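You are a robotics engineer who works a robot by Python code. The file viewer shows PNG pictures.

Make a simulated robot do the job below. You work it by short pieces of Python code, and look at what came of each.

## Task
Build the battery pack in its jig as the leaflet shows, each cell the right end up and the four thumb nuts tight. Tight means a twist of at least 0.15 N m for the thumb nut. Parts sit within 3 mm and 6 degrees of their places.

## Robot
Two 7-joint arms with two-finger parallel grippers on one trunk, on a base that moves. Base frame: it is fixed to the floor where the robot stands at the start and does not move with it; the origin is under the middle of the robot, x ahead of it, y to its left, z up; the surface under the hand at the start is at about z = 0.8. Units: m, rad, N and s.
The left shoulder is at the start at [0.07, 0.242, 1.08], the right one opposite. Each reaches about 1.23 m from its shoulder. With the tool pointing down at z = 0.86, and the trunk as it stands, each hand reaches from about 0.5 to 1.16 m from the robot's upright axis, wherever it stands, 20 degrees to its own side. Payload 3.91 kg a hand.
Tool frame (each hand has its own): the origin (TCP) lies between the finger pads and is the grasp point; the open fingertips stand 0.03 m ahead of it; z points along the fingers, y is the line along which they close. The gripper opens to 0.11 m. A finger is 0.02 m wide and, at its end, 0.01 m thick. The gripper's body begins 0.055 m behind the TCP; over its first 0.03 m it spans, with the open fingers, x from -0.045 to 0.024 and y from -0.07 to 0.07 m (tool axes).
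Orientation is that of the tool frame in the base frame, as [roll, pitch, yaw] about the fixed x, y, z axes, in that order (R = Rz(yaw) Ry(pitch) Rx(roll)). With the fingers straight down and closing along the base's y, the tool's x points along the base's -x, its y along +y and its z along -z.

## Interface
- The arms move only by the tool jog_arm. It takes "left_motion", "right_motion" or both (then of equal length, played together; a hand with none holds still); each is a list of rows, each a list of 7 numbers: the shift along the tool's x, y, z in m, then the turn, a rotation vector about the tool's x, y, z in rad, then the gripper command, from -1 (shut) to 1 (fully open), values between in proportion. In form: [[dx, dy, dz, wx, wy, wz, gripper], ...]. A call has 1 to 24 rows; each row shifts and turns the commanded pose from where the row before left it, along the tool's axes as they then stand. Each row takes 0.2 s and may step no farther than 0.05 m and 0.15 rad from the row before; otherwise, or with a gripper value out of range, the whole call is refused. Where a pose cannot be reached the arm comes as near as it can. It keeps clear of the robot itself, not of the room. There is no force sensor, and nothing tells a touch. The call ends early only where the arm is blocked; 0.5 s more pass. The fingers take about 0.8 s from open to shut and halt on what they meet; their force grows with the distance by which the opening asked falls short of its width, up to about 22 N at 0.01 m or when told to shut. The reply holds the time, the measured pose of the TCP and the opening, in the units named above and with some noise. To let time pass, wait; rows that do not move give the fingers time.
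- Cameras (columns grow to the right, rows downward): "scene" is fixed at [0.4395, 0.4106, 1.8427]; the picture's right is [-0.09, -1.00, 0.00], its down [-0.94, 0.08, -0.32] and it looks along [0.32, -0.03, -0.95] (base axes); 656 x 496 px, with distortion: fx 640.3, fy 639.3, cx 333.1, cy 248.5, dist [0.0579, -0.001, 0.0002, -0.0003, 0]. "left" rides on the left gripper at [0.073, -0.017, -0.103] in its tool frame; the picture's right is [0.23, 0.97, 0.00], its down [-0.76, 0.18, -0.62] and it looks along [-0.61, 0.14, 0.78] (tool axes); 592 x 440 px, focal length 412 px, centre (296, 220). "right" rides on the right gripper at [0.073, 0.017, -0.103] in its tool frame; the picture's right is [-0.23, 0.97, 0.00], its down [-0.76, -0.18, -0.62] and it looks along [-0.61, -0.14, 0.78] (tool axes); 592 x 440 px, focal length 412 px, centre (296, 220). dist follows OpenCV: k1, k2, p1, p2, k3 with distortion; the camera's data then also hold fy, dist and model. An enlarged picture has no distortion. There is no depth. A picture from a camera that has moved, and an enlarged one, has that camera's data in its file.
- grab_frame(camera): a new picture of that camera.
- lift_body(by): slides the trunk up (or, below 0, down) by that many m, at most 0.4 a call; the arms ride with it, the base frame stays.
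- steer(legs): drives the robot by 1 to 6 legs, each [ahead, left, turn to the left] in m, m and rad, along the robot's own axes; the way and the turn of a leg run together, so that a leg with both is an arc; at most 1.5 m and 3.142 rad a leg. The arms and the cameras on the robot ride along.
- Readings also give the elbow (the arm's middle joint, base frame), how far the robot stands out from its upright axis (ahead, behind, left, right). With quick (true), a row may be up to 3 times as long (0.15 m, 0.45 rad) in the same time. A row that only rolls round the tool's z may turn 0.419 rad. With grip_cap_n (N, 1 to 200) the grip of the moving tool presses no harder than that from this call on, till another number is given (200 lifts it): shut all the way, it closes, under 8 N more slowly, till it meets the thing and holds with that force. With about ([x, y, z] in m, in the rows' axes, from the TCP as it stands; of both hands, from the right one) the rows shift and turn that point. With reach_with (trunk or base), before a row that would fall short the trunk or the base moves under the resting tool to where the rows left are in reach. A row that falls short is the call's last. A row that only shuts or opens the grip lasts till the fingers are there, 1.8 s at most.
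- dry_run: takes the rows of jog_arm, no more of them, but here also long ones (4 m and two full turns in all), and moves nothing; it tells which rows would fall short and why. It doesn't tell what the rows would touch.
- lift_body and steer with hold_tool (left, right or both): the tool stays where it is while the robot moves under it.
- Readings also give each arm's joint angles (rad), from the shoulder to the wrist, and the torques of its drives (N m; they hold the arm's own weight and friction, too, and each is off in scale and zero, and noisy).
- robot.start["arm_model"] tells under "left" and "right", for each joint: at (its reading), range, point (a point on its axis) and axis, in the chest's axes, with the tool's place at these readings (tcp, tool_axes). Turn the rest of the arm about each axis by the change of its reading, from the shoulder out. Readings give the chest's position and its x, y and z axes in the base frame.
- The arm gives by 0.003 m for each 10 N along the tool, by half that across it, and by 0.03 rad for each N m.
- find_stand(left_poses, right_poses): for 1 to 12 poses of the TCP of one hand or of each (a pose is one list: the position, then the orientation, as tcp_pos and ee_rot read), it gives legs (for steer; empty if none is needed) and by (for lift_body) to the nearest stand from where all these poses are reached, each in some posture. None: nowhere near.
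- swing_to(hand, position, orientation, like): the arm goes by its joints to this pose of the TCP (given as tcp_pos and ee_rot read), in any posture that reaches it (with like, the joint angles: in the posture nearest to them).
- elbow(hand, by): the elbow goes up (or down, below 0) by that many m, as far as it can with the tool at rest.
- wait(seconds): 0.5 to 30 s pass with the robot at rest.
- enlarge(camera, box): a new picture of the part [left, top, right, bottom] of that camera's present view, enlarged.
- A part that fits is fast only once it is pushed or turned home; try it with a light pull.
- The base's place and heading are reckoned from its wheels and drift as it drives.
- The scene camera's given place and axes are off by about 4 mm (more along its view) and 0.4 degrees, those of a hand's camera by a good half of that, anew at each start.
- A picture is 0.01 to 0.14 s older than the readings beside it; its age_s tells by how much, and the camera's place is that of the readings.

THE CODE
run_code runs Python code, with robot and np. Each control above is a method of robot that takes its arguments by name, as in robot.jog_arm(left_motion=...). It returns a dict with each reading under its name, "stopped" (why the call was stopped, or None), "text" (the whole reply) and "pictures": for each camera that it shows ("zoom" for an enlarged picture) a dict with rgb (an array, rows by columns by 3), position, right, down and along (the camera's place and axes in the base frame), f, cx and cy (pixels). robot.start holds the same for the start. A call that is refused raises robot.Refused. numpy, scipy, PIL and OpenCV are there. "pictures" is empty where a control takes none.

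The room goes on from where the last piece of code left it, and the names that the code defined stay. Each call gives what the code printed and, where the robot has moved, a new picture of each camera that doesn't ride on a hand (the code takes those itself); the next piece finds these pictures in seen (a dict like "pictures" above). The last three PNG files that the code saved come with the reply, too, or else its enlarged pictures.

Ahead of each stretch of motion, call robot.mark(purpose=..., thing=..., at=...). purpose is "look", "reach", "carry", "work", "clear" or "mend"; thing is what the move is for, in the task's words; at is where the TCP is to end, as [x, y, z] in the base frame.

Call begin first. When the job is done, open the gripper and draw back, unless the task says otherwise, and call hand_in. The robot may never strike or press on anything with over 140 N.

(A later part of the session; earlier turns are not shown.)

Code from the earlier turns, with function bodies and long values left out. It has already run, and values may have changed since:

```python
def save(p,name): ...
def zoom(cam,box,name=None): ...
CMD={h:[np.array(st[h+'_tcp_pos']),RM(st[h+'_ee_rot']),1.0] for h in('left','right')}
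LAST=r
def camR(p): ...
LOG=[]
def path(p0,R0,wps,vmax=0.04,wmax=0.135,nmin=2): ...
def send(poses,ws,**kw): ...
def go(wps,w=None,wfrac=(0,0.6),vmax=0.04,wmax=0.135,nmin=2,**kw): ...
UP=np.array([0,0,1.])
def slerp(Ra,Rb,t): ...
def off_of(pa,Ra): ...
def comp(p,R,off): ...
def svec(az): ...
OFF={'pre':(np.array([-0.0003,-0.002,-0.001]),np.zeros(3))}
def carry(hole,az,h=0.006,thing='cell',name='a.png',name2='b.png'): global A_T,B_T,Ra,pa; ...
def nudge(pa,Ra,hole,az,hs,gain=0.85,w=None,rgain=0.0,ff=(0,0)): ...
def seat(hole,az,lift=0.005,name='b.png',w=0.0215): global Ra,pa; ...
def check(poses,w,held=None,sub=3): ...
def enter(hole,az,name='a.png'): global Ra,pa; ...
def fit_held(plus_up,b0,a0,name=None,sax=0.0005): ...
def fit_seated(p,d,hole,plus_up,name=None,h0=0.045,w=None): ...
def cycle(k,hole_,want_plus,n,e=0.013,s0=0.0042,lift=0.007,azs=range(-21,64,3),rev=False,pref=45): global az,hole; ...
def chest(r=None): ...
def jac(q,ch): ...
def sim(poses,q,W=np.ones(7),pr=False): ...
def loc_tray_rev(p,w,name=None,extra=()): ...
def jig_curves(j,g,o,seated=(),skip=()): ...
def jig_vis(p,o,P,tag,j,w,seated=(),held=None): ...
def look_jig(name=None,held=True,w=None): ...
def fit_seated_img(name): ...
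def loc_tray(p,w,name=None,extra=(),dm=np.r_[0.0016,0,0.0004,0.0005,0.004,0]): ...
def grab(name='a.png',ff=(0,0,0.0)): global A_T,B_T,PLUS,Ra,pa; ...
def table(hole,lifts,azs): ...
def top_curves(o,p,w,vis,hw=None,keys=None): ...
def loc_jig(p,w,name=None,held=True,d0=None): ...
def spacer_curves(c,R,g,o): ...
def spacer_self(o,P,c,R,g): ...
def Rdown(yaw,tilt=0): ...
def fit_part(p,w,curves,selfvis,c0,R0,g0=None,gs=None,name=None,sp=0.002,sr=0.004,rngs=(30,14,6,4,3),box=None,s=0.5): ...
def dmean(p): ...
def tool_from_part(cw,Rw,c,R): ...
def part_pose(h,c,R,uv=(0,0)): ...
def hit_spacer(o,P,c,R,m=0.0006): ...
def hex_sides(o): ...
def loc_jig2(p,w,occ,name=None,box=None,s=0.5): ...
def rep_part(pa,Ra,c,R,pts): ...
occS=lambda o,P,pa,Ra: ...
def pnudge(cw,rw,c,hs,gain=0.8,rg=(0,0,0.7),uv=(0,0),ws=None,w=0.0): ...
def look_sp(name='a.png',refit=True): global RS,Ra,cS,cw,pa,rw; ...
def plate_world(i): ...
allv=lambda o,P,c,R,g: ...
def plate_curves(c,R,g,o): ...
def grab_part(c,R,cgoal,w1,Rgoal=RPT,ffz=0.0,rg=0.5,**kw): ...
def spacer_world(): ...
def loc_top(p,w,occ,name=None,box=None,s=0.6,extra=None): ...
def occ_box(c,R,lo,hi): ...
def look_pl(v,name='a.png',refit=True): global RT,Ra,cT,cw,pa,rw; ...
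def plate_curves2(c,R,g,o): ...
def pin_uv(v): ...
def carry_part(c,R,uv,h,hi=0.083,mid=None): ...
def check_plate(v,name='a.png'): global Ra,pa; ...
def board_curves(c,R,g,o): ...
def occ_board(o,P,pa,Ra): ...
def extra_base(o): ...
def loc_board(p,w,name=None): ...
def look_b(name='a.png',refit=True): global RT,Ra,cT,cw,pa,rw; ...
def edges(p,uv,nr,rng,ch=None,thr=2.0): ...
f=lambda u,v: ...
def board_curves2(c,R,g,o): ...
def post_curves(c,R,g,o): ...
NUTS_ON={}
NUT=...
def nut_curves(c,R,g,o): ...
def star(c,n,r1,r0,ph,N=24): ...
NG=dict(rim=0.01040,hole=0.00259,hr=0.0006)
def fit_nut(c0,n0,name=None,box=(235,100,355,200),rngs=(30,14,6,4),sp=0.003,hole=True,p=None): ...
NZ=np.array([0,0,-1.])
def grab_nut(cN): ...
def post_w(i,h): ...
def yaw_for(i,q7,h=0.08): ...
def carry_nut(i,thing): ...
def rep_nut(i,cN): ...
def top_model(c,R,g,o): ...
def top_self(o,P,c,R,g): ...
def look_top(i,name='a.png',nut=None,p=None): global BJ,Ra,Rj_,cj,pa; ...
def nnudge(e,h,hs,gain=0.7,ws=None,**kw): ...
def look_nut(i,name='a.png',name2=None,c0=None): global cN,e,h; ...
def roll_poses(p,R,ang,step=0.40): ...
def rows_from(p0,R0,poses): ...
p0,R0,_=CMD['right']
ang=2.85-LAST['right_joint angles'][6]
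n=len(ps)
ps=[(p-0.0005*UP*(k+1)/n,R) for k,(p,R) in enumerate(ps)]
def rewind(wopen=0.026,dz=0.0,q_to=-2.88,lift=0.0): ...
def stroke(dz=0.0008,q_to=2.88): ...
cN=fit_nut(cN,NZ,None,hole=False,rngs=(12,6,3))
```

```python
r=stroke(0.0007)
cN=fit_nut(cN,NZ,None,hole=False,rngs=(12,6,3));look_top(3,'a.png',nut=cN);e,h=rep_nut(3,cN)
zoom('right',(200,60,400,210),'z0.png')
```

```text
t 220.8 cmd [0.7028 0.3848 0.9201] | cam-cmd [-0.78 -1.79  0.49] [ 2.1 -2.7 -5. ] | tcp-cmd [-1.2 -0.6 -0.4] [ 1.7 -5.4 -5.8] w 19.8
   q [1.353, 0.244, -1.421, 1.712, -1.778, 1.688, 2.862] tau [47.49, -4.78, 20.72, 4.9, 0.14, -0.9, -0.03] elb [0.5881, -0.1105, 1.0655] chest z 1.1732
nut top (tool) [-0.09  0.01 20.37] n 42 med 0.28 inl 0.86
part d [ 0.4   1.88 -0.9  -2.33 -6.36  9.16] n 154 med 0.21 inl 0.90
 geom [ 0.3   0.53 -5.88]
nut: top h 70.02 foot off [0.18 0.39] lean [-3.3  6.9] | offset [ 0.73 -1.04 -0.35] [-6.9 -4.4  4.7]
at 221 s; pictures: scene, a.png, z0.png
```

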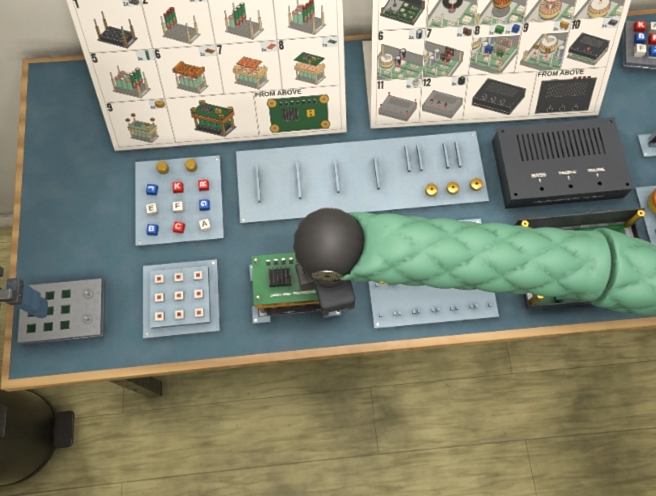

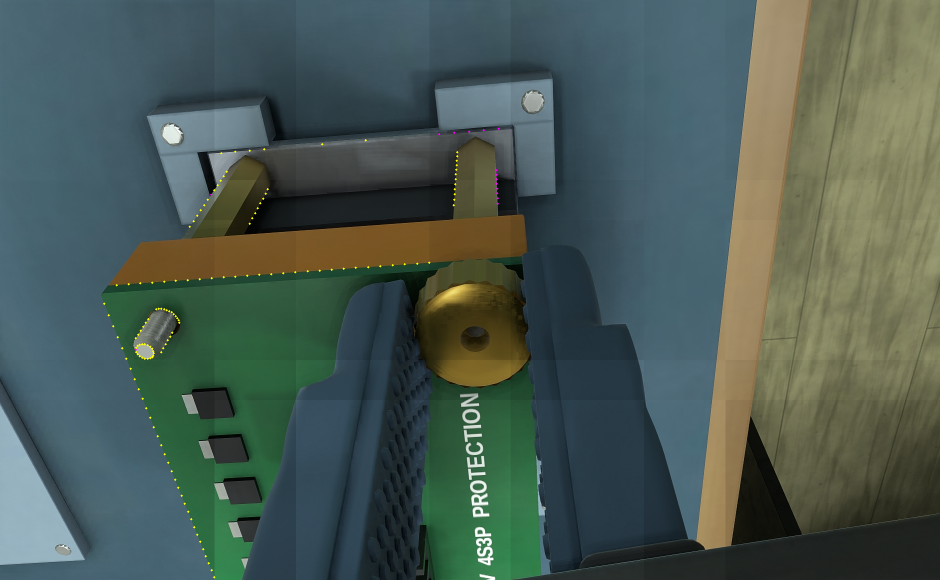

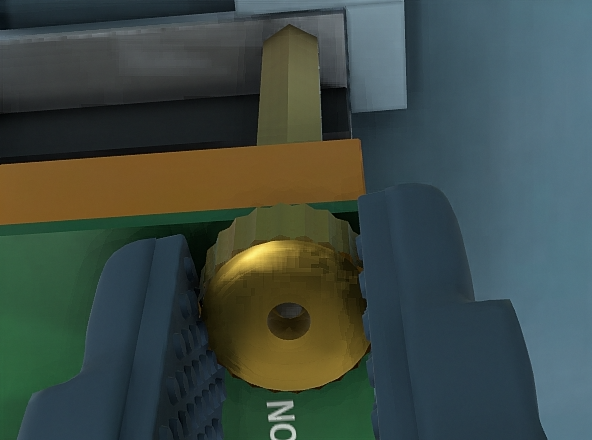

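```python
r=rewind(dz=0.0005)
cN=fit_nut(cN,NZ,None,hole=False,rngs=(12,6,3));look_top(3,None,nut=cN);e,h=rep_nut(3,cN)
pz0=zoom('right',(240,105,340,180),'z1.png')
r=stroke(0.0007)
cN=fit_nut(cN,NZ,None,hole=False,rngs=(12,6,3));look_top(3,'a.png',nut=cN);e,h=rep_nut(3,cN)
pz1=zoom('right',(240,105,340,180),'z0.png')
```

```text
t 225.3 cmd [0.7028 0.3848 0.9206] | cam-cmd [ 0.81 -2.09  1.28] [-1.4  0.4 -2.6] | tcp-cmd [-1.7 -0.7 -0.8] [-1.6  0.3 -3.6] w 20.9
   q [1.531, 0.251, -1.628, 1.709, -1.627, 1.508, -2.859] tau [44.81, -1.56, 19.91, 1.41, -0.11, -0.49, -0.14] elb [0.596, -0.1109, 1.151] chest z 1.1735
nut top (tool) [-0.13 -0.54 21.88] n 30 med 1.12 inl 0.53
part d [ 1.39  0.2  -1.36 -2.46 -1.22  5.63] n 127 med 0.15 inl 0.95
 geom [ 0.36  0.33 -1.37]
nut: top h 69.26 foot off [0.93 0.37] lean [2.8 6.2] | offset [ 1.11 -0.89 -0.1 ] [-6.2  1.8  3.5]
t 228.7 cmd [0.7028 0.3848 0.9199] | cam-cmd [-1.14 -0.41 -0.78] [ 1.3 -1.9  1. ] | tcp-cmd [-1.7 -0.9 -0.4] [-0.1 -0.4  3.2] w 19.7
   q [1.356, 0.246, -1.426, 1.712, -1.773, 1.682, 2.854] tau [44.76, -2.62, 20.61, 5.16, 0.24, -0.63, -0.13] elb [0.5869, -0.1063, 1.0662] chest z 1.1736
nut top (tool) [ 0.29 -0.01 21.63] n 43 med 0.15 inl 0.93
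part d [-0.46  2.05  0.87 -0.88 -1.79  9.39] n 161 med 0.20 inl 0.93
 geom [ 0.54  0.46 -5.34]
nut: top h 69.08 foot off [0.16 0.58] lean [-0.5  3.3] | offset [ 0.72 -0.6   0.16] [-3.3 -1.5 10.9]
at 229 s; pictures: scene, z1.png, a.png, z0.png
```

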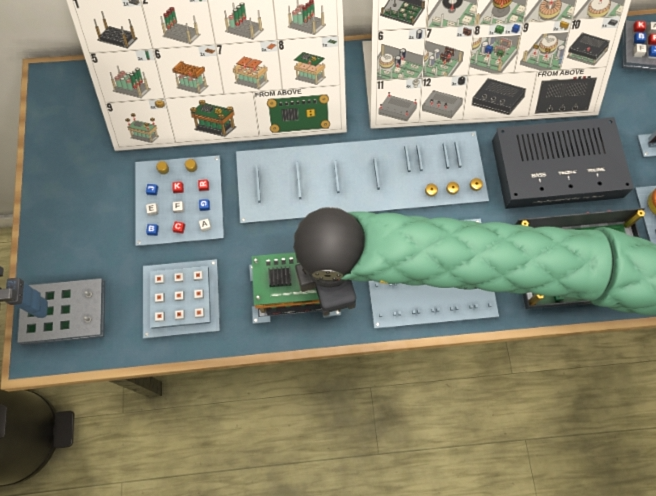

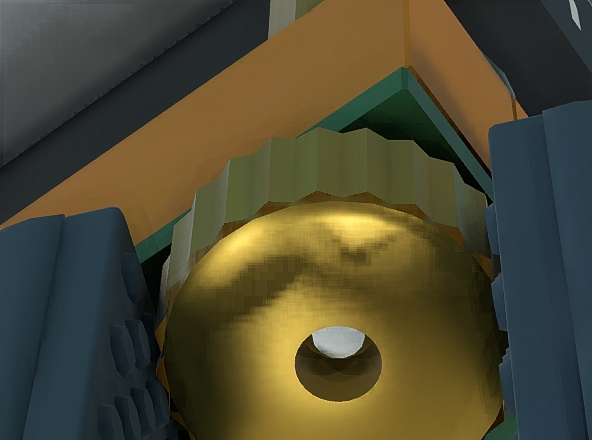

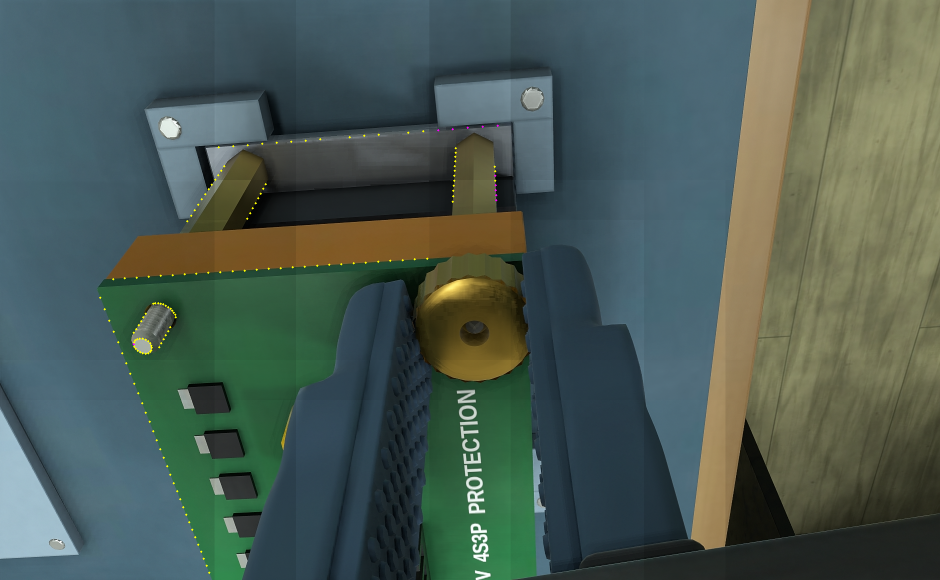

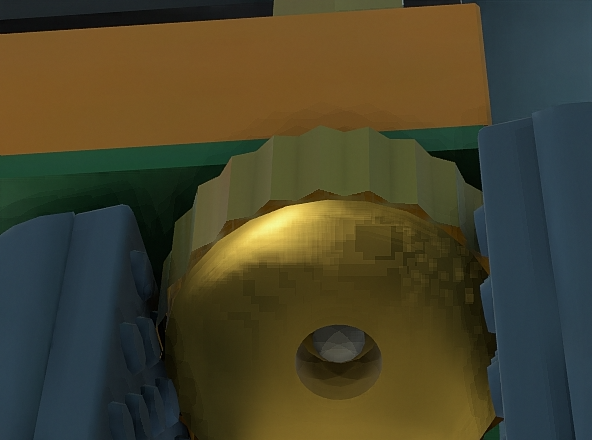

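```python
from PIL import Image, ImageDraw
STR=[]
def strip(label=''):
    p=zoom('right',(240,105,340,180));im=Image.fromarray(np.ascontiguousarray(p['rgb'][90:260,100:560]).astype(np.uint8))
    d=ImageDraw.Draw(im);d.text((3,3),label,fill=(255,255,255))
    for x in range(20,460,40): d.line([(x,160),(x,170)],fill=(255,0,0))
    STR.append(np.array(im));return p
def show_strips(n=6,name='s.png'):
    Image.fromarray(np.vstack(STR[-n:])).save(name)
def turn(ang,dz=0.0):
    p0,R0,_=CMD['right'];ps=roll_poses(p0,R0,ang);n=len(ps)
    return send([(p-dz*UP*(k+1)/n,R) for k,(p,R) in enumerate(ps)],[0.0]*n)
r=rewind(dz=0.0003)
import time
strip('regripped')
r=turn(2.4,0.0002);strip('+2.4')
show_strips()
```

```text
t 233.3 cmd [0.7028 0.3848 0.9202] | cam-cmd [ 0.06 -0.88  0.65] [-0.2 -6.4 -0.1] | tcp-cmd [-1.8 -0.7 -0.2] [ 0.5 -5.1  1.4] w 20.4
   q [1.522, 0.253, -1.618, 1.714, -1.639, 1.513, -2.855] tau [46.52, -4.55, 19.82, 2.48, 0.52, -0.55, -0.02] elb [0.5992, -0.1115, 1.145] chest z 1.1736
t 235.1 cmd [0.7028 0.3848 0.92  ] | cam-cmd [-0.61 -2.27  0.36] [-5.8 -2.  -5.2] | tcp-cmd [-1.4 -1.6  1.2] [-5.5 -3.6 -3.8] w 19.4
   q [1.468, 0.253, -1.564, 1.71, -1.684, 1.566, -0.457] tau [45.17, -4.27, 20.59, 4.72, 0.47, -0.68, -0.29] elb [0.5982, -0.1097, 1.1254] chest z 1.178
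at 235 s; pictures: scene, s.png
```

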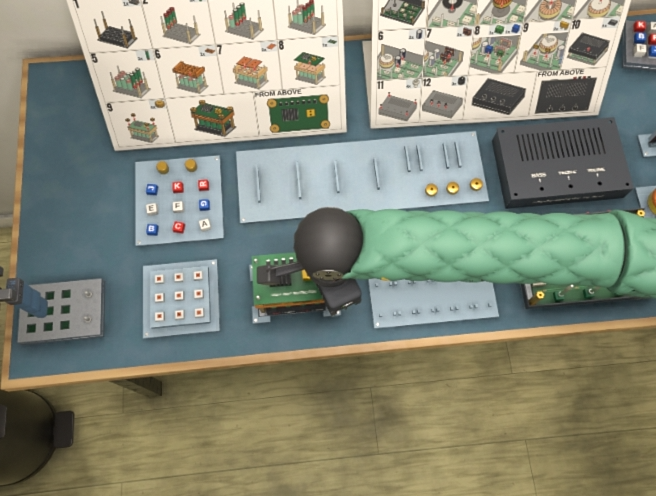

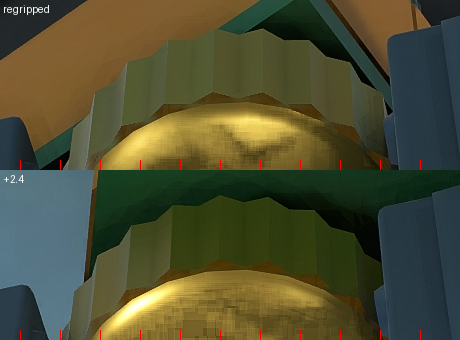

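```python
r=turn(0.916,0.0);strip('+0.916')
show_strips()
cN=fit_nut(cN,NZ,None,hole=False,rngs=(12,6,3))
```

```text
t 236.2 cmd [0.7028 0.3848 0.92  ] | cam-cmd [ 0.78 -2.77  0.67] [-0.6  1.1 -1.1] | tcp-cmd [-1.8 -1.6  1.1] [-3.9  2.2 -1.8] w 19.3
   q [1.449, 0.253, -1.538, 1.71, -1.696, 1.587, 0.454] tau [45.22, -3.36, 20.34, 4.07, 0.2, -0.63, -0.05] elb [0.5963, -0.1104, 1.1149] chest z 1.1766
nut top (tool) [ 0.58 -0.05 22.34] n 38 med 0.29 inl 0.84
at 236 s; pictures: scene, s.png
```

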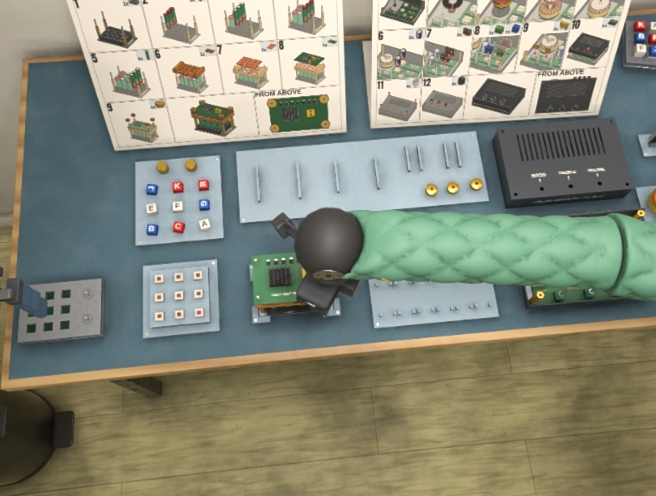

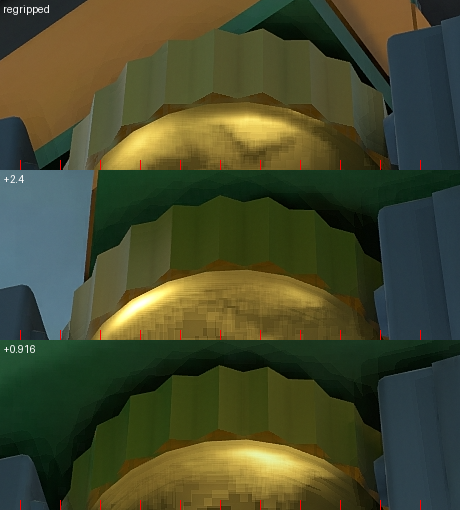

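```python
r=turn(2.42,0.0003);strip('+2.42')
show_strips()
cN=fit_nut(cN,NZ,None,hole=False,rngs=(12,6,3));look_top(3,'a.png',nut=cN);e,h=rep_nut(3,cN)
```

```text
t 238.0 cmd [0.7028 0.3848 0.9197] | cam-cmd [-0.74  0.02  1.07] [ 0.7 -0.8  1.4] | tcp-cmd [-0.5 -0.4  1.2] [-1.1 -0.6  0.2] w 19.3
   q [1.356, 0.246, -1.431, 1.71, -1.773, 1.679, 2.857] tau [44.36, -2.91, 20.38, 7.3, 0.27, 0.53, -0.2] elb [0.5876, -0.1096, 1.0685] chest z 1.1771
nut top (tool) [ 0.72 -0.02 22.09] n 43 med 0.19 inl 0.91
part d [-0.69  1.5  -0.88 -1.08 -1.68  4.84] n 163 med 0.12 inl 0.94
 geom [ 0.47  0.37 -2.07]
nut: top h 68.51 foot off [0.08 0.25] lean [0.5 3.7] | offset [ 0.61 -0.49  0.25] [-3.7 -0.5  6.8]
at 238 s; pictures: scene, s.png, a.png
```

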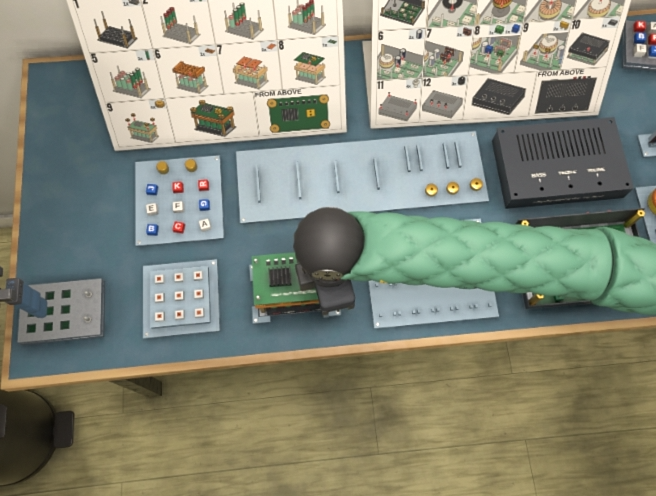

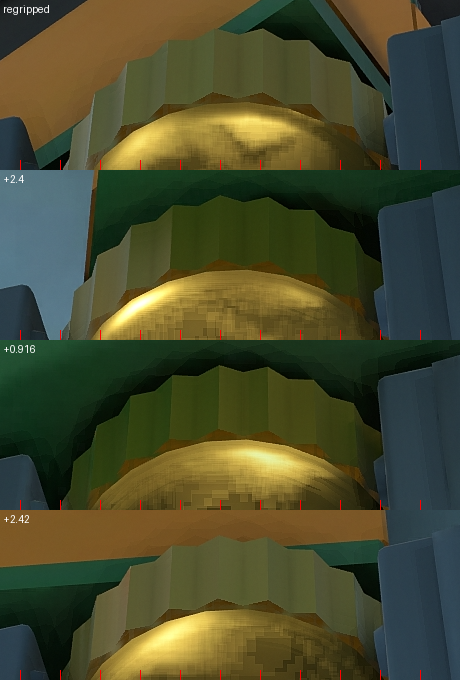

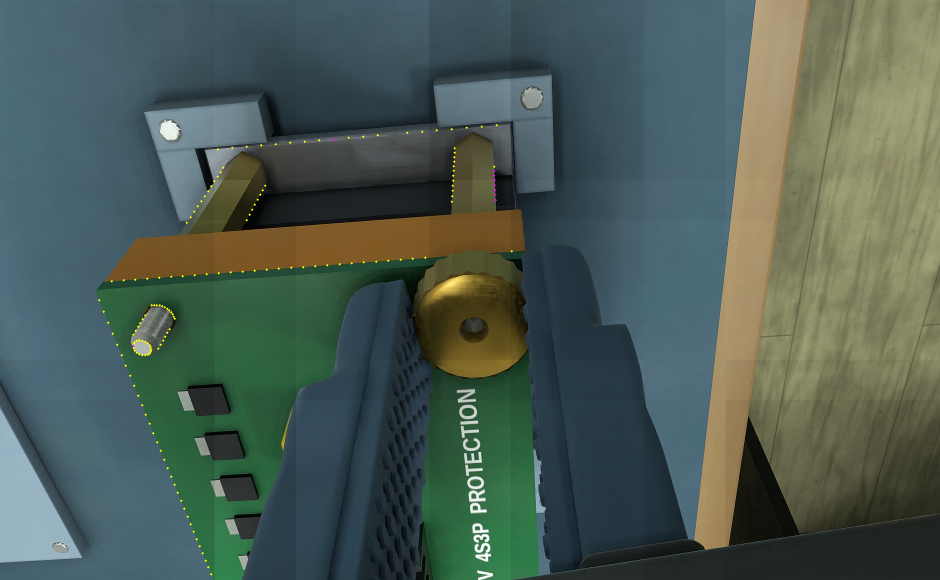

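```python
STR=[]
r=rewind(dz=0.0)
strip('regripped')
cN=fit_nut(cN,NZ,None,hole=False,rngs=(12,6,3));look_top(3,'a.png',nut=cN);e,h=rep_nut(3,cN)
r=turn(2.75,0.0003);strip('+2.75')
show_strips()
```

```text
t 242.5 cmd [0.7028 0.3848 0.9197] | cam-cmd [ 1.32 -1.44  1.4 ] [0.5 0.  5.1] | tcp-cmd [-0.3 -0.7  1.7] [-2.2  1.6  5.4] w 20.8
   q [1.522, 0.253, -1.623, 1.709, -1.634, 1.508, -2.864] tau [45.78, -3.82, 19.29, 2.35, -0.03, -0.22, -0.19] elb [0.5999, -0.111, 1.1496] chest z 1.177
nut top (tool) [ 0.53 -0.02 22.48] n 41 med 0.20 inl 0.83
part d [ 0.59 -0.06 -0.66 -1.7  -1.01  2.92] n 124 med 0.13 inl 0.97
 geom [ 0.44  0.31 -0.84]
nut: top h 68.61 foot off [0.17 0.05] lean [3.  3.8] | offset [ 1.1  -0.89  0.74] [-3.8  2.   8.5]
t 244.5 cmd [0.7028 0.3848 0.9194] | cam-cmd [ 0.27 -1.85  1.43] [-4.7  3.2 -1.3] | tcp-cmd [ 0.1 -0.7  1.4] [-5.   3.6 -2.8] w 19.9
   q [1.464, 0.251, -1.56, 1.707, -1.681, 1.567, -0.113] tau [44.72, -4.99, 19.95, 4.24, 0.16, -1.26, -0.02] elb [0.5979, -0.1131, 1.1205] chest z 1.1791
at 245 s; pictures: scene, a.png, s.png
```

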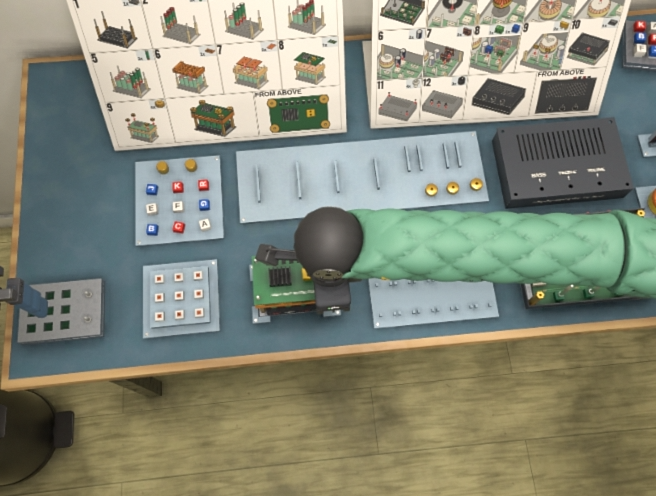

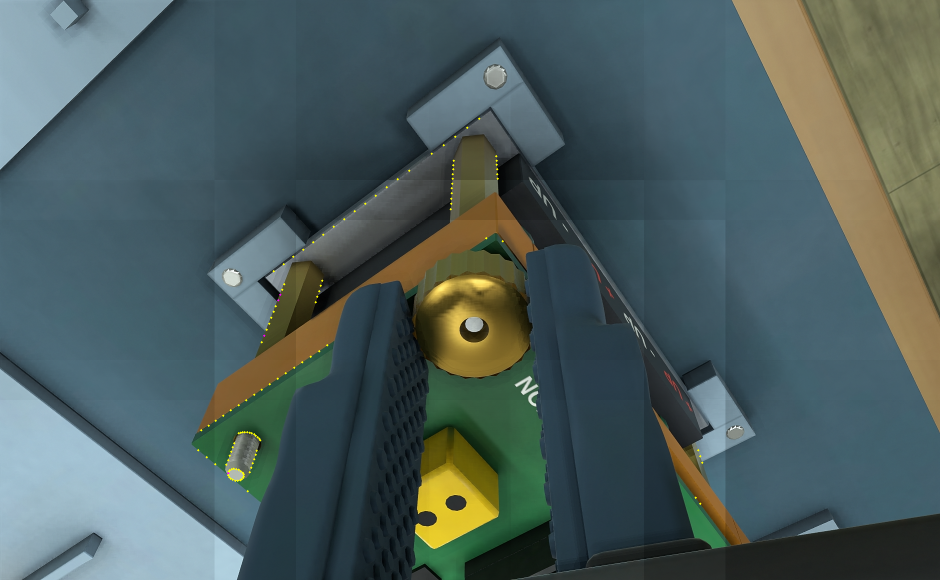

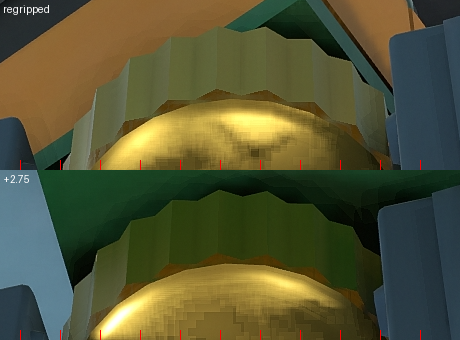

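```python
r=turn(3.0,0.0004);strip('+3.0')
show_strips()
cN=fit_nut(cN,NZ,None,hole=False,rngs=(12,6,3));look_top(3,'a.png',nut=cN);e,h=rep_nut(3,cN)
```

```text
t 246.7 cmd [0.7028 0.3848 0.919 ] | cam-cmd [-0.38 -2.25  2.12] [-1.4 -1.7  5.6] | tcp-cmd [ 0.1 -0.2  1.6] [-2.1 -0.7  5.2] w 19.9
   q [1.361, 0.246, -1.435, 1.71, -1.77, 1.679, 2.864] tau [45.18, -3.34, 19.67, 3.63, -0.55, -0.6, -0.09] elb [0.5892, -0.1101, 1.0723] chest z 1.1742
nut top (tool) [ 0.43  0.04 22.67] n 40 med 0.21 inl 0.93
part d [ 1.67  1.72 -1.15 -1.55 -4.58 10.12] n 157 med 0.21 inl 0.92
 geom [ 0.69  0.35 -6.18]
nut: top h 68.00 foot off [0.24 0.51] lean [-1.2  8.7] | offset [ 0.8  -0.32  1.02] [-8.7 -2.2 16.2]
at 247 s; pictures: scene, s.png, a.png
```

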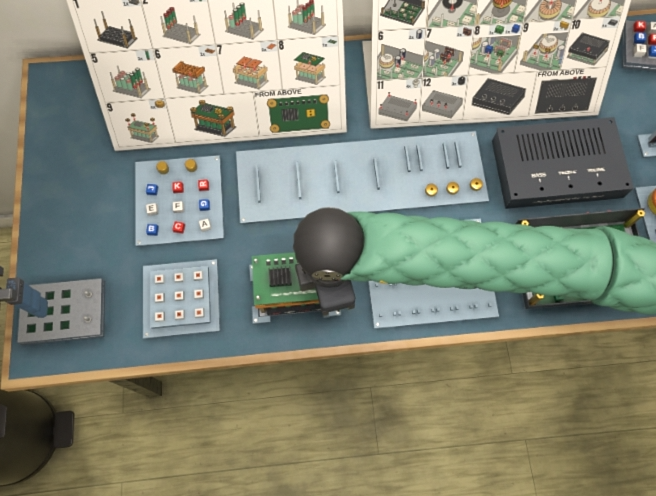

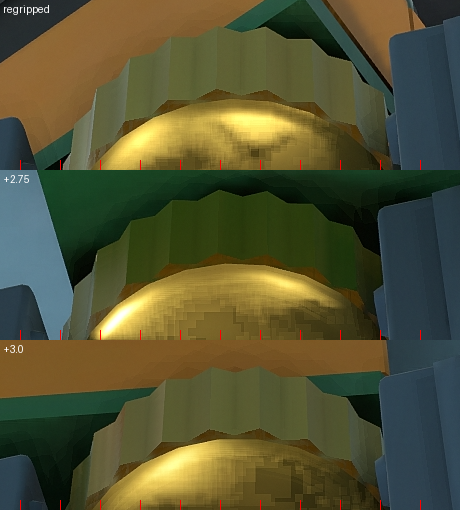

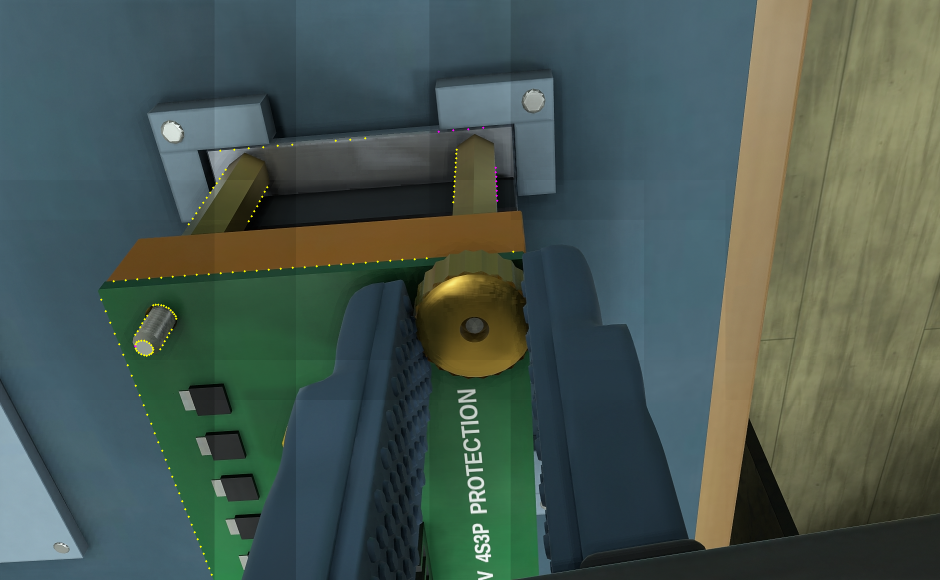

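```python
STR=[]
r=rewind(dz=-0.0005)
strip('regripped')
cN=fit_nut(cN,NZ,None,hole=False,rngs=(12,6,3));look_top(3,'a.png',nut=cN);e,h=rep_nut(3,cN)
r=turn(0.916,0.0001);strip('+0.916')
show_strips()
```

```text
t 251.5 cmd [0.7028 0.3848 0.9185] | cam-cmd [ 0.34 -1.9   2.35] [-3.7 -4.5  3.6] | tcp-cmd [-0.7 -0.3  3.3] [-5.6 -1.4  1.4] w 20.6
   q [1.522, 0.251, -1.621, 1.71, -1.637, 1.515, -2.854] tau [43.75, -3.11, 18.71, 1.46, 0.58, -0.31, -0.16] elb [0.596, -0.1107, 1.1476] chest z 1.1742
nut top (tool) [ 0.41 -0.   22.97] n 42 med 0.25 inl 0.81
part d [ 1.25  0.44 -0.33 -1.61  0.22  1.82] n 127 med 0.14 inl 0.98
 geom [ 0.41  0.17 -0.63]
nut: top h 68.18 foot off [ 0.11 -0.02] lean [-1.8  6.9] | offset [ 0.83 -0.97  2.  ] [-6.9 -2.9  5.9]
t 252.6 cmd [0.7028 0.3848 0.9184] | cam-cmd [ 0.95 -1.26  2.17] [-5.  -4.4 -0.3] | tcp-cmd [-0.3 -0.2  3.1] [-3.2 -2.9 -1.6] w 20.9
   q [1.508, 0.251, -1.606, 1.71, -1.649, 1.527, -1.936] tau [45.11, -4.71, 20.61, 3.04, 0.61, -0.44, 0.09] elb [0.5991, -0.1098, 1.1416] chest z 1.1766
at 253 s; pictures: scene, a.png, s.png
```

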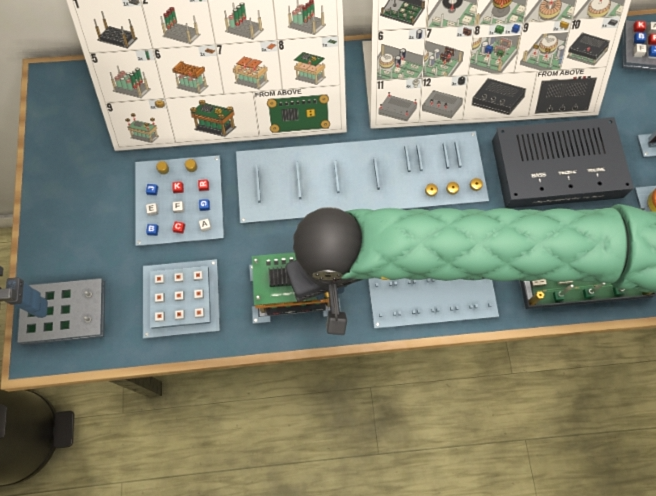

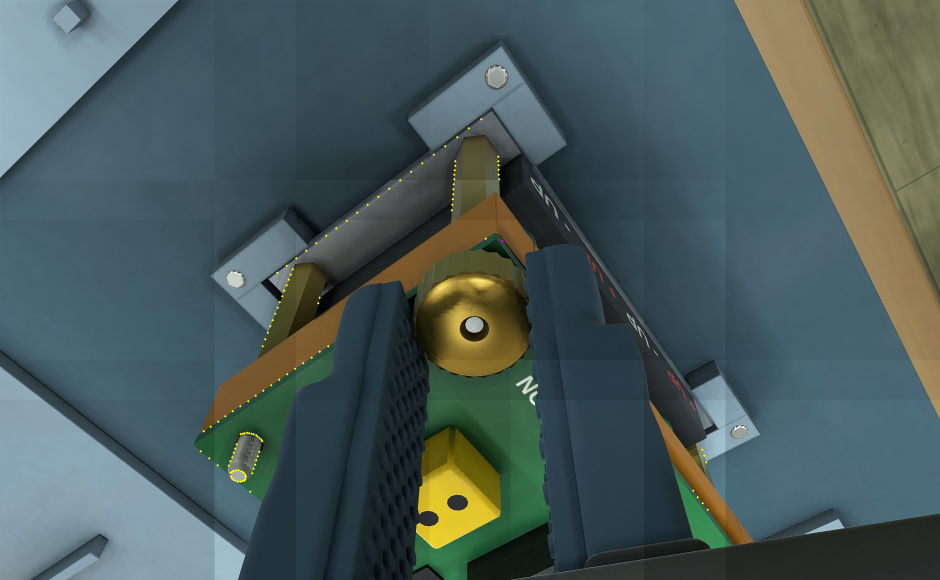

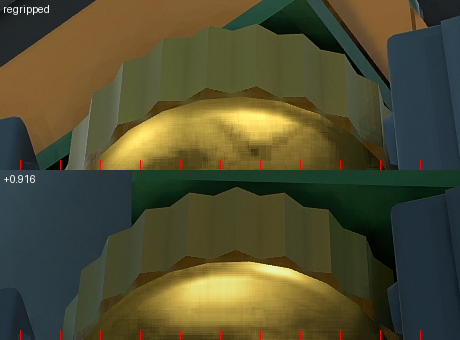

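```python
print(LAST['text'])
g=robot.grab_frame(camera='right');print({k:v for k,v in g.items() if k not in('pictures',)})
strip('later');show_strips()
print(NG)
print([ (round(l['t'],1),round(l['w']*1000,1),l['tau'][6]) for l in LOG[-22:]])
t7=np.array([l['tau'][6] for l in LOG]);print(len(t7),t7.mean(),t7.std())
```

```text
time_s: 252.6
left_tcp_pos: [0.6466, 0.7767, 1.1553]
left_ee_rot: [-3.138, -0.001, 3.139]
left_grip_width: 0.1101
left_joint angles: [1.189, 1.297, -0.764, 1.908, 1.613, -2.012, 0.576]
left_joint torques: [27.16, 15.48, 16.8, -1.55, -0.36, -0.5, 0.16]
left_elbow: [0.2396, 0.9855, 1.1383]
right_tcp_pos: [0.7025, 0.3846, 0.9215]
right_ee_rot: [-3.138, 0.001, -2.891]
right_grip_width: 0.0209
right_joint angles: [1.508, 0.251, -1.606, 1.71, -1.649, 1.527, -1.936]
right_joint torques: [45.11, -4.71, 20.61, 3.04, 0.61, -0.44, 0.09]
right_elbow: [0.5991, -0.1098, 1.1416]
right joints allow a turn about the tool's z of: [5.061, -1.047]
trunk travel left (down, up): [-0.621, 0.319]
robot x, y, heading: [-0.0007, 0.2358, -0.004]
stands out: [0.752, 0.27, 0.852, 0.404]
chest position: [0.0093, 0.2366, 1.1766]
chest axes: [[1.0, -0.0029, -0.0094], [0.0029, 1.0, -0.0044], [0.0094, 0.0044, 0.9999]]
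{'stopped': None, 'text': 'taken', 'taken': ''}
{'rim': 0.0104, 'hole': 0.00259, 'hr': 0.0006}
[(201.9, 28.7, -0.15), (203.3, 19.8, -0.01), (205.8, 19.7, -0.17), (206.6, 19.7, -0.05), (207.2, 19.7, -0.06), (207.9, 19.7, -0.16), (208.5, 19.8, 0.13), (210.7, 19.7, -0.22), (212.7, 19.7, 0.01), (217.3, 21.0, 0.19), (220.8, 19.8, -0.03), (225.3, 20.9, -0.14), (228.7, 19.7, -0.13), (233.3, 20.4, -0.02), (235.1, 19.4, -0.29), (236.2, 19.3, -0.05), (238.0, 19.3, -0.2), (242.5, 20.8, -0.19), (244.5, 19.9, -0.02), (246.7, 19.9, -0.09), (251.5, 20.6, -0.16), (252.6, 20.9, 0.09)]
123 -0.07121951219512196 0.11543192387796607
at 253 s; pictures: s.png
```

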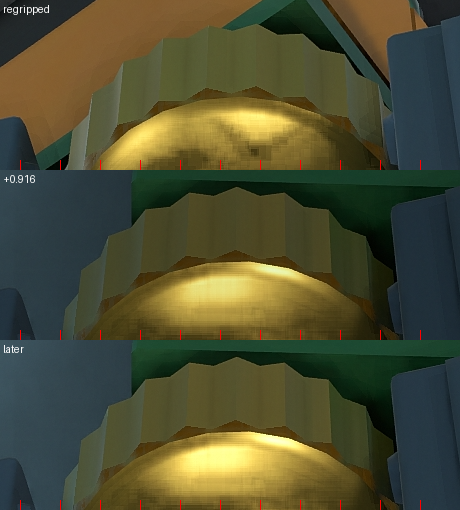

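```python
p0,R0,_=CMD['right'];ps=roll_poses(p0,R0,0.916)
r=send(ps,[0.0]*len(ps),grip_cap_n=200);strip('+0.916 again');show_strips()
cN=fit_nut(cN,NZ,None,hole=False,rngs=(12,6,3));look_top(3,'a.png',nut=cN);e,h=rep_nut(3,cN)
```

```text
t 253.5 cmd [0.7028 0.3848 0.9184] | cam-cmd [ 0.79 -2.26  3.  ] [-5.5 -0.2  3.2] | tcp-cmd [-0.4 -0.7  3.5] [-3.4  0.4  4.2] w 21.1
   q [1.487, 0.253, -1.581, 1.709, -1.663, 1.55, -1.028] tau [46.06, -4.59, 19.96, 3.86, 0.41, -0.76, 0.03] elb [0.5987, -0.113, 1.1317] chest z 1.1766
nut top (tool) [ 0.71 -0.04 23.38] n 41 med 0.17 inl 0.88
part d [-1.34 -1.32  0.91 -1.05 -0.73  0.36] n 54 med 0.17 inl 0.83
 geom [ 0.24  0.16 -0.28]
nut: top h 69.55 foot off [-1.27  1.88] lean [6.5 3.9] | offset [0.17 0.03 3.89] [-4.   5.4  4.1]
at 254 s; pictures: scene, s.png, a.png
```

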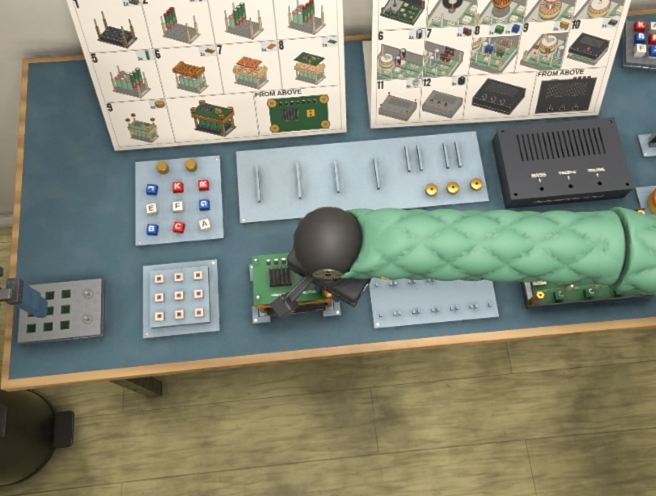

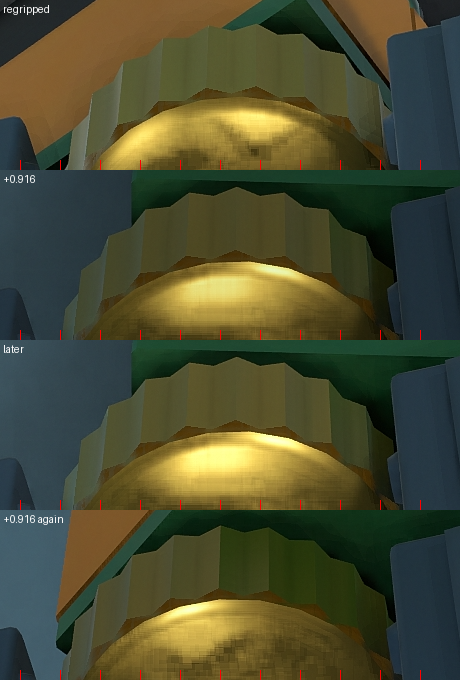

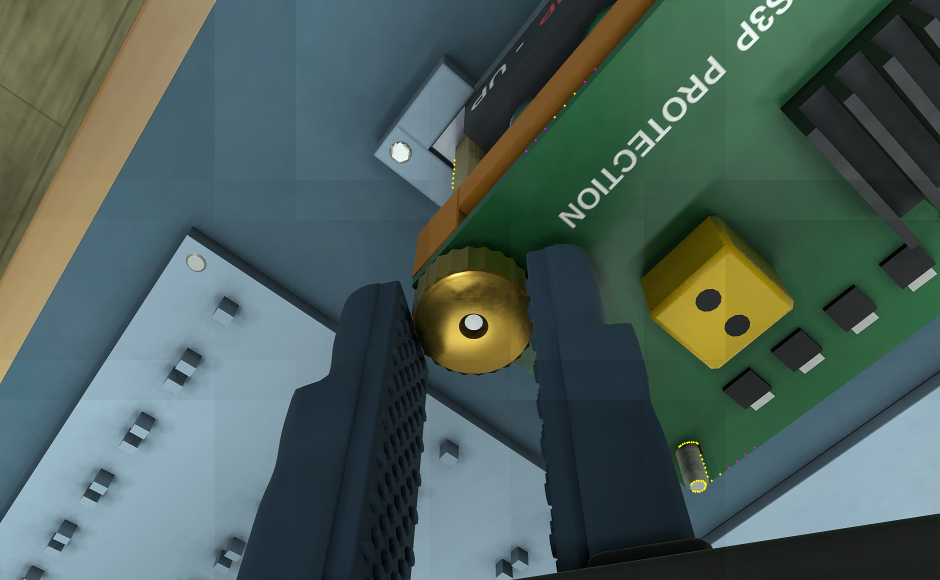

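```python
NUTS_ON[3]=0.068
def leave_and_reach(k,thing_prev,thing):
    global cN
    p0,R0,_=CMD['right']
    Rg=Rdown(np.radians(25)); pg=NUT[k]+0.0218*UP; pp,Rp=comp(pg+0.02*UP,Rg,OFF['td'])
    p1=p0+0.028*UP
    robot.mark(purpose='clear',thing=thing_prev,at=[float(v) for v in p1])
    send([(p0,R0),(p0+0.010*UP,R0),(p1,R0)],[0.029]*3)
    robot.mark(purpose='reach',thing=thing,at=[float(v) for v in pg])
    return p1,R0,pp,Rp
p0,R0,_=CMD['right']
Rg=Rdown(np.radians(25)); pg=NUT[2]+0.0218*UP; pp,Rp=comp(pg+0.02*UP,Rg,OFF['td'])
p1=p0+0.028*UP
pm=p1+(pp-p1)*0.55;pm[2]=0.94
ps=path(p1,R0,[(pm,slerp(R0,Rp,0.65)),(pp+0.02*UP,Rp),(pp,Rp)])
S=sim(ps,LAST['right_joint angles'])
for (p,R),s in zip(ps,S): print(np.round(p,3),np.round(s[0],2))
```

```text
[0.709 0.378 0.946] [ 1.51  0.26 -1.56  1.7  -1.63  1.57 -1.09]
[0.723 0.364 0.946] [ 1.51  0.28 -1.56  1.69 -1.62  1.57 -1.24]
[0.741 0.346 0.945] [ 1.52  0.31 -1.56  1.67 -1.62  1.57 -1.42]
[0.761 0.325 0.944] [ 1.52  0.33 -1.56  1.65 -1.62  1.56 -1.6 ]
[0.782 0.303 0.943] [ 1.52  0.36 -1.57  1.62 -1.62  1.56 -1.79]
[0.805 0.279 0.94 ] [ 1.52  0.38 -1.57  1.58 -1.62  1.55 -1.98]
[0.832 0.251 0.934] [ 1.52  0.4  -1.57  1.54 -1.62  1.55 -2.18]
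[0.858 0.224 0.922] [ 1.51  0.42 -1.58  1.48 -1.63  1.53 -2.37]
[0.882 0.199 0.904] [ 1.49  0.43 -1.59  1.43 -1.63  1.51 -2.54]
[0.894 0.187 0.876] [ 1.47  0.43 -1.6   1.39 -1.65  1.48 -2.62]
[0.894 0.187 0.86 ] [ 1.45  0.43 -1.61  1.38 -1.66  1.47 -2.62]
at 254 s; pictures: none, as the robot has not moved
```

```python
def reach_nut(k,thing_prev,thing):
    global cN
    p1,R0,pp,Rp=leave_and_reach(k,thing_prev,thing)
    pm=p1+(pp-p1)*0.55;pm[2]=0.94
    go([(pm,slerp(R0,Rp,0.65)),(pp+0.02*UP,Rp),(pp,Rp)],w=0.029)
    cN=fit_nut(np.array([0,0,0.042]),NZ,'a.png',box=(235,90,345,172))
reach_nut(2,'first thumb nut','second thumb nut')
```

```text
t 254.8 cmd [0.7028 0.3848 0.9464] | cam-cmd [-0.32 -2.84  1.  ] [0.3 1.2 3.7] | tcp-cmd [-0.9 -0.5  2.1] [3.7 1.2 5.2] w 29.0
   q [1.515, 0.257, -1.567, 1.716, -1.634, 1.56, -1.025] tau [44.7, -1.95, 19.72, 1.99, 0.32, -0.52, -0.06] elb [0.6006, -0.1163, 1.1494] chest z 1.1791
t 257.6 cmd [0.8937 0.1873 0.8605] | cam-cmd [0.3  0.18 3.34] [ 0.8 -2.8  1.1] | tcp-cmd [ 1.2 -0.1  4. ] [0.1 0.2 1.3] w 29.0
   q [1.454, 0.428, -1.611, 1.388, -1.667, 1.457, -2.615] tau [49.51, -1.2, 18.42, 1.8, 0.45, -0.32, -0.17] elb [0.5708, -0.202, 1.1177] chest z 1.1793
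nut top (tool) [ 0.4   1.49 42.25] n 1 med 0.00 inl 1.00
at 258 s; pictures: scene, a.png
```

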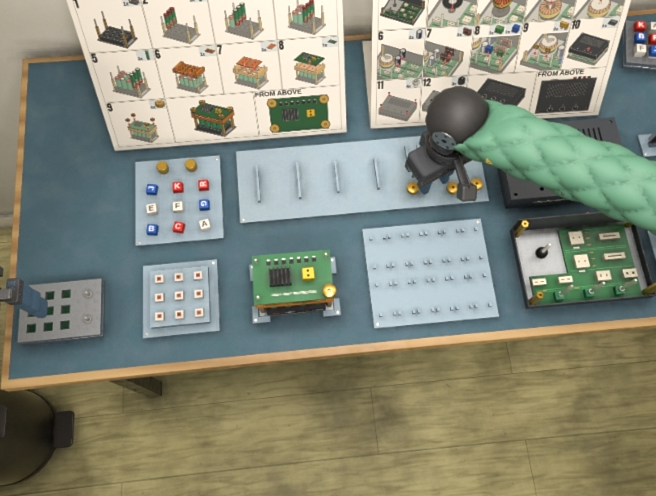

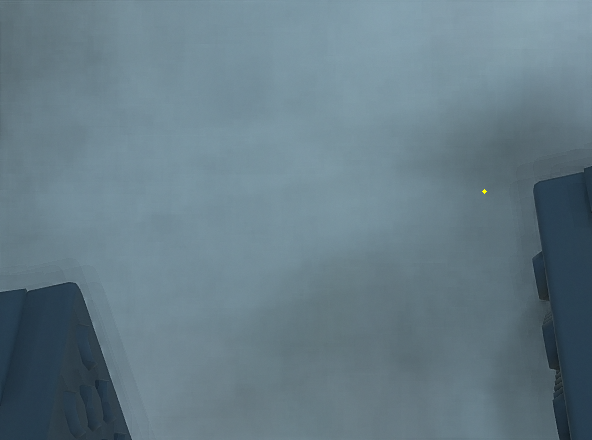

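```python
zoom('scene',(380,130,510,230),'s.png')
save(robot.grab_frame(camera='right')['pictures']['right'],'a.png')
print(NUT)
```

```text
{1: array([0.893 , 0.2234, 0.8195]), 2: array([0.8935, 0.1853, 0.8195]), 3: array([0.8943, 0.147 , 0.8195]), 4: array([0.8975, 0.1047, 0.8195])}
at 258 s; pictures: s.png, a.png
```

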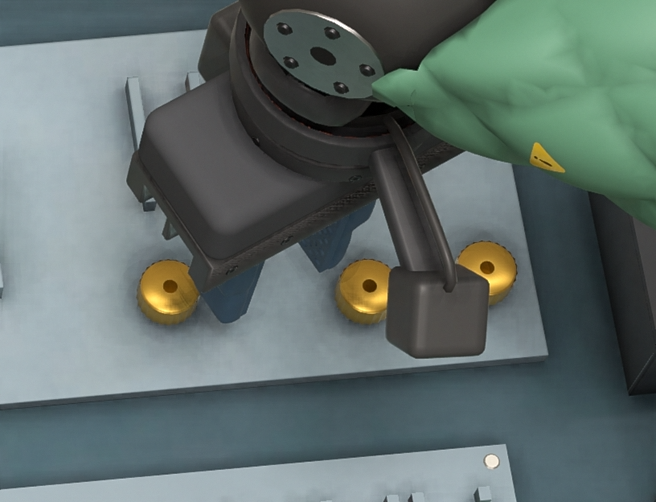

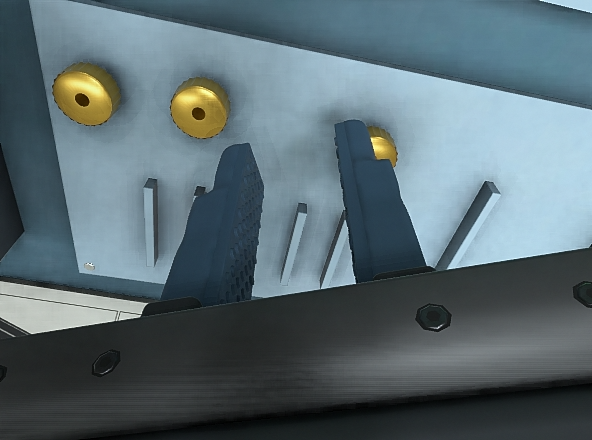

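```python
def ray_z(p,u,v,z):
    d=np.array(p['along'])+np.array(p['right'])*(u-p['cx'])/p['f']+np.array(p['down'])*(v-p['cy'])/p['f'];o=np.array(p['position']);return o+d*(z-o[2])/d[2]
ps_=zoom('scene',(380,130,510,230))
a=ray_z(ps_,171,286,0.8195);b=ray_z(ps_,371,286,0.8195);c=ray_z(ps_,487,267,0.8195)
print(a,b,c,'rel to nut3',a-b, 'nut4-nut3',c-b,NUT[4]-NUT[3])
pr=robot.grab_frame(camera='right')['pictures']['right']
print(ray_z(pr,198.5,114,0.8195),ray_z(pr,82,100,0.8195))
zoom('right',(330,105,430,180),'z0.png')
zoom('scene',(235,235,355,325),'s.png')
```

```text
[0.8849 0.2308 0.8195] [0.8788 0.1615 0.8195] [0.8824 0.1202 0.8195] rel to nut3 [0.0061 0.0692 0.    ] nut4-nut3 [ 0.0036 -0.0413  0.    ] [ 0.0032 -0.0423  0.    ]
[0.8928 0.1494 0.8195] [0.8962 0.1067 0.8195]
at 258 s; pictures: z0.png, s.png
```

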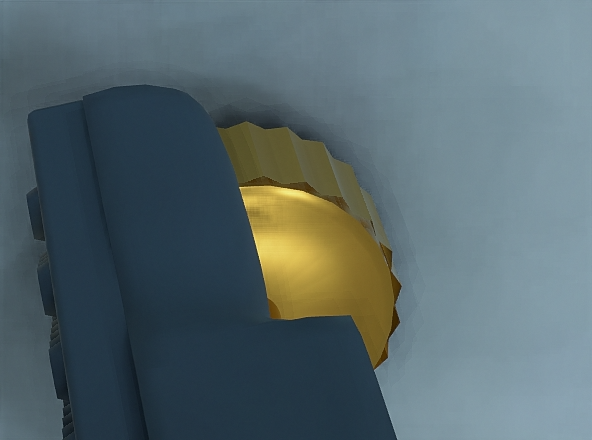

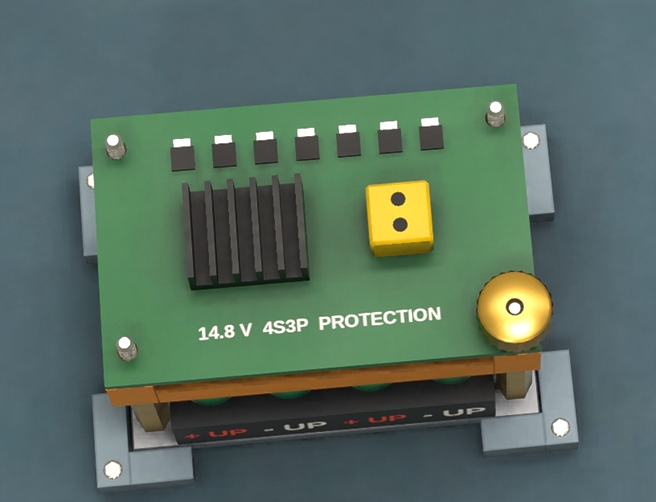

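```python
print(ray_z(pr,374.3,158.2,0.8195)-ray_z(pr,198.5,114,0.8195))
NUT[2]=NUT[3]+np.array([0.0061,0.0692,0])
p0,R0,_=CMD['right']
pg=NUT[2]+0.0218*UP
pt=p0+(NUT[2]-np.array([0.8935,0.1853,0.8195]))+np.array([0,-0.001,-0.002])
robot.mark(purpose='reach',thing='second thumb nut',at=[float(v) for v in pg])
go([(pt,R0)],w=0.029,nmin=3)
cN=fit_nut(np.array([0,0,0.042]),NZ,'a.png',box=(235,90,345,172))
```

```text
[0.0044 0.0715 0.    ]
t 258.7 cmd [0.9006 0.2172 0.8585] | cam-cmd [ 0.83 -0.41  3.19] [-0.2 -1.  -0.1] | tcp-cmd [ 0.2 -1.2  2.4] [-0.5 -1.3 -0.7] w 29.0
   q [1.452, 0.374, -1.609, 1.34, -1.667, 1.457, -2.608] tau [49.83, -3.52, 19.17, 4.64, 0.31, -0.46, -0.13] elb [0.5779, -0.1742, 1.1158] chest z 1.1793
nut top (tool) [-2.37 -0.39 40.4 ] n 6 med 0.68 inl 0.50
at 259 s; pictures: scene, a.png
```

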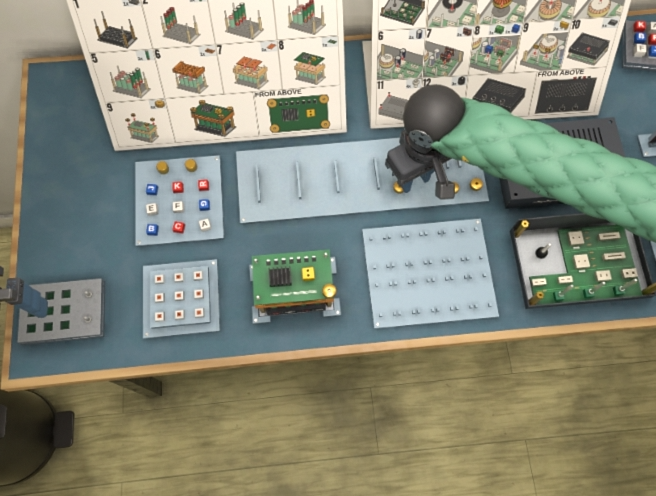

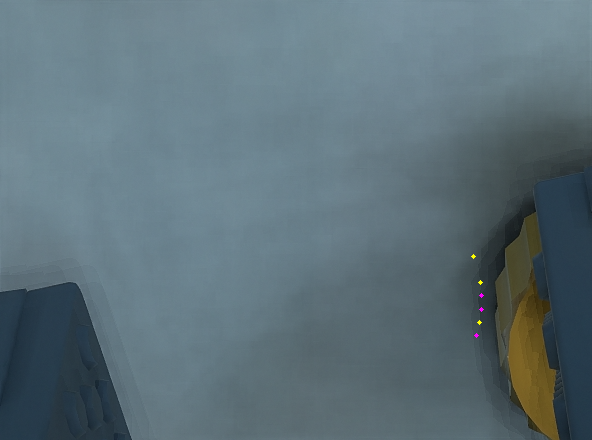

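```python
ps_=zoom('scene',(360,130,490,230),'s.png')
pr=robot.grab_frame(camera='right')['pictures']['right'];save(pr,'a.png')
zoom('right',(290,95,410,185),'z0.png')
print(LAST['right_tcp_pos'],pr['position'])
```

```text
[0.9008, 0.216, 0.8609] [0.8281 0.2013 0.9647]
at 259 s; pictures: s.png, a.png, z0.png
```

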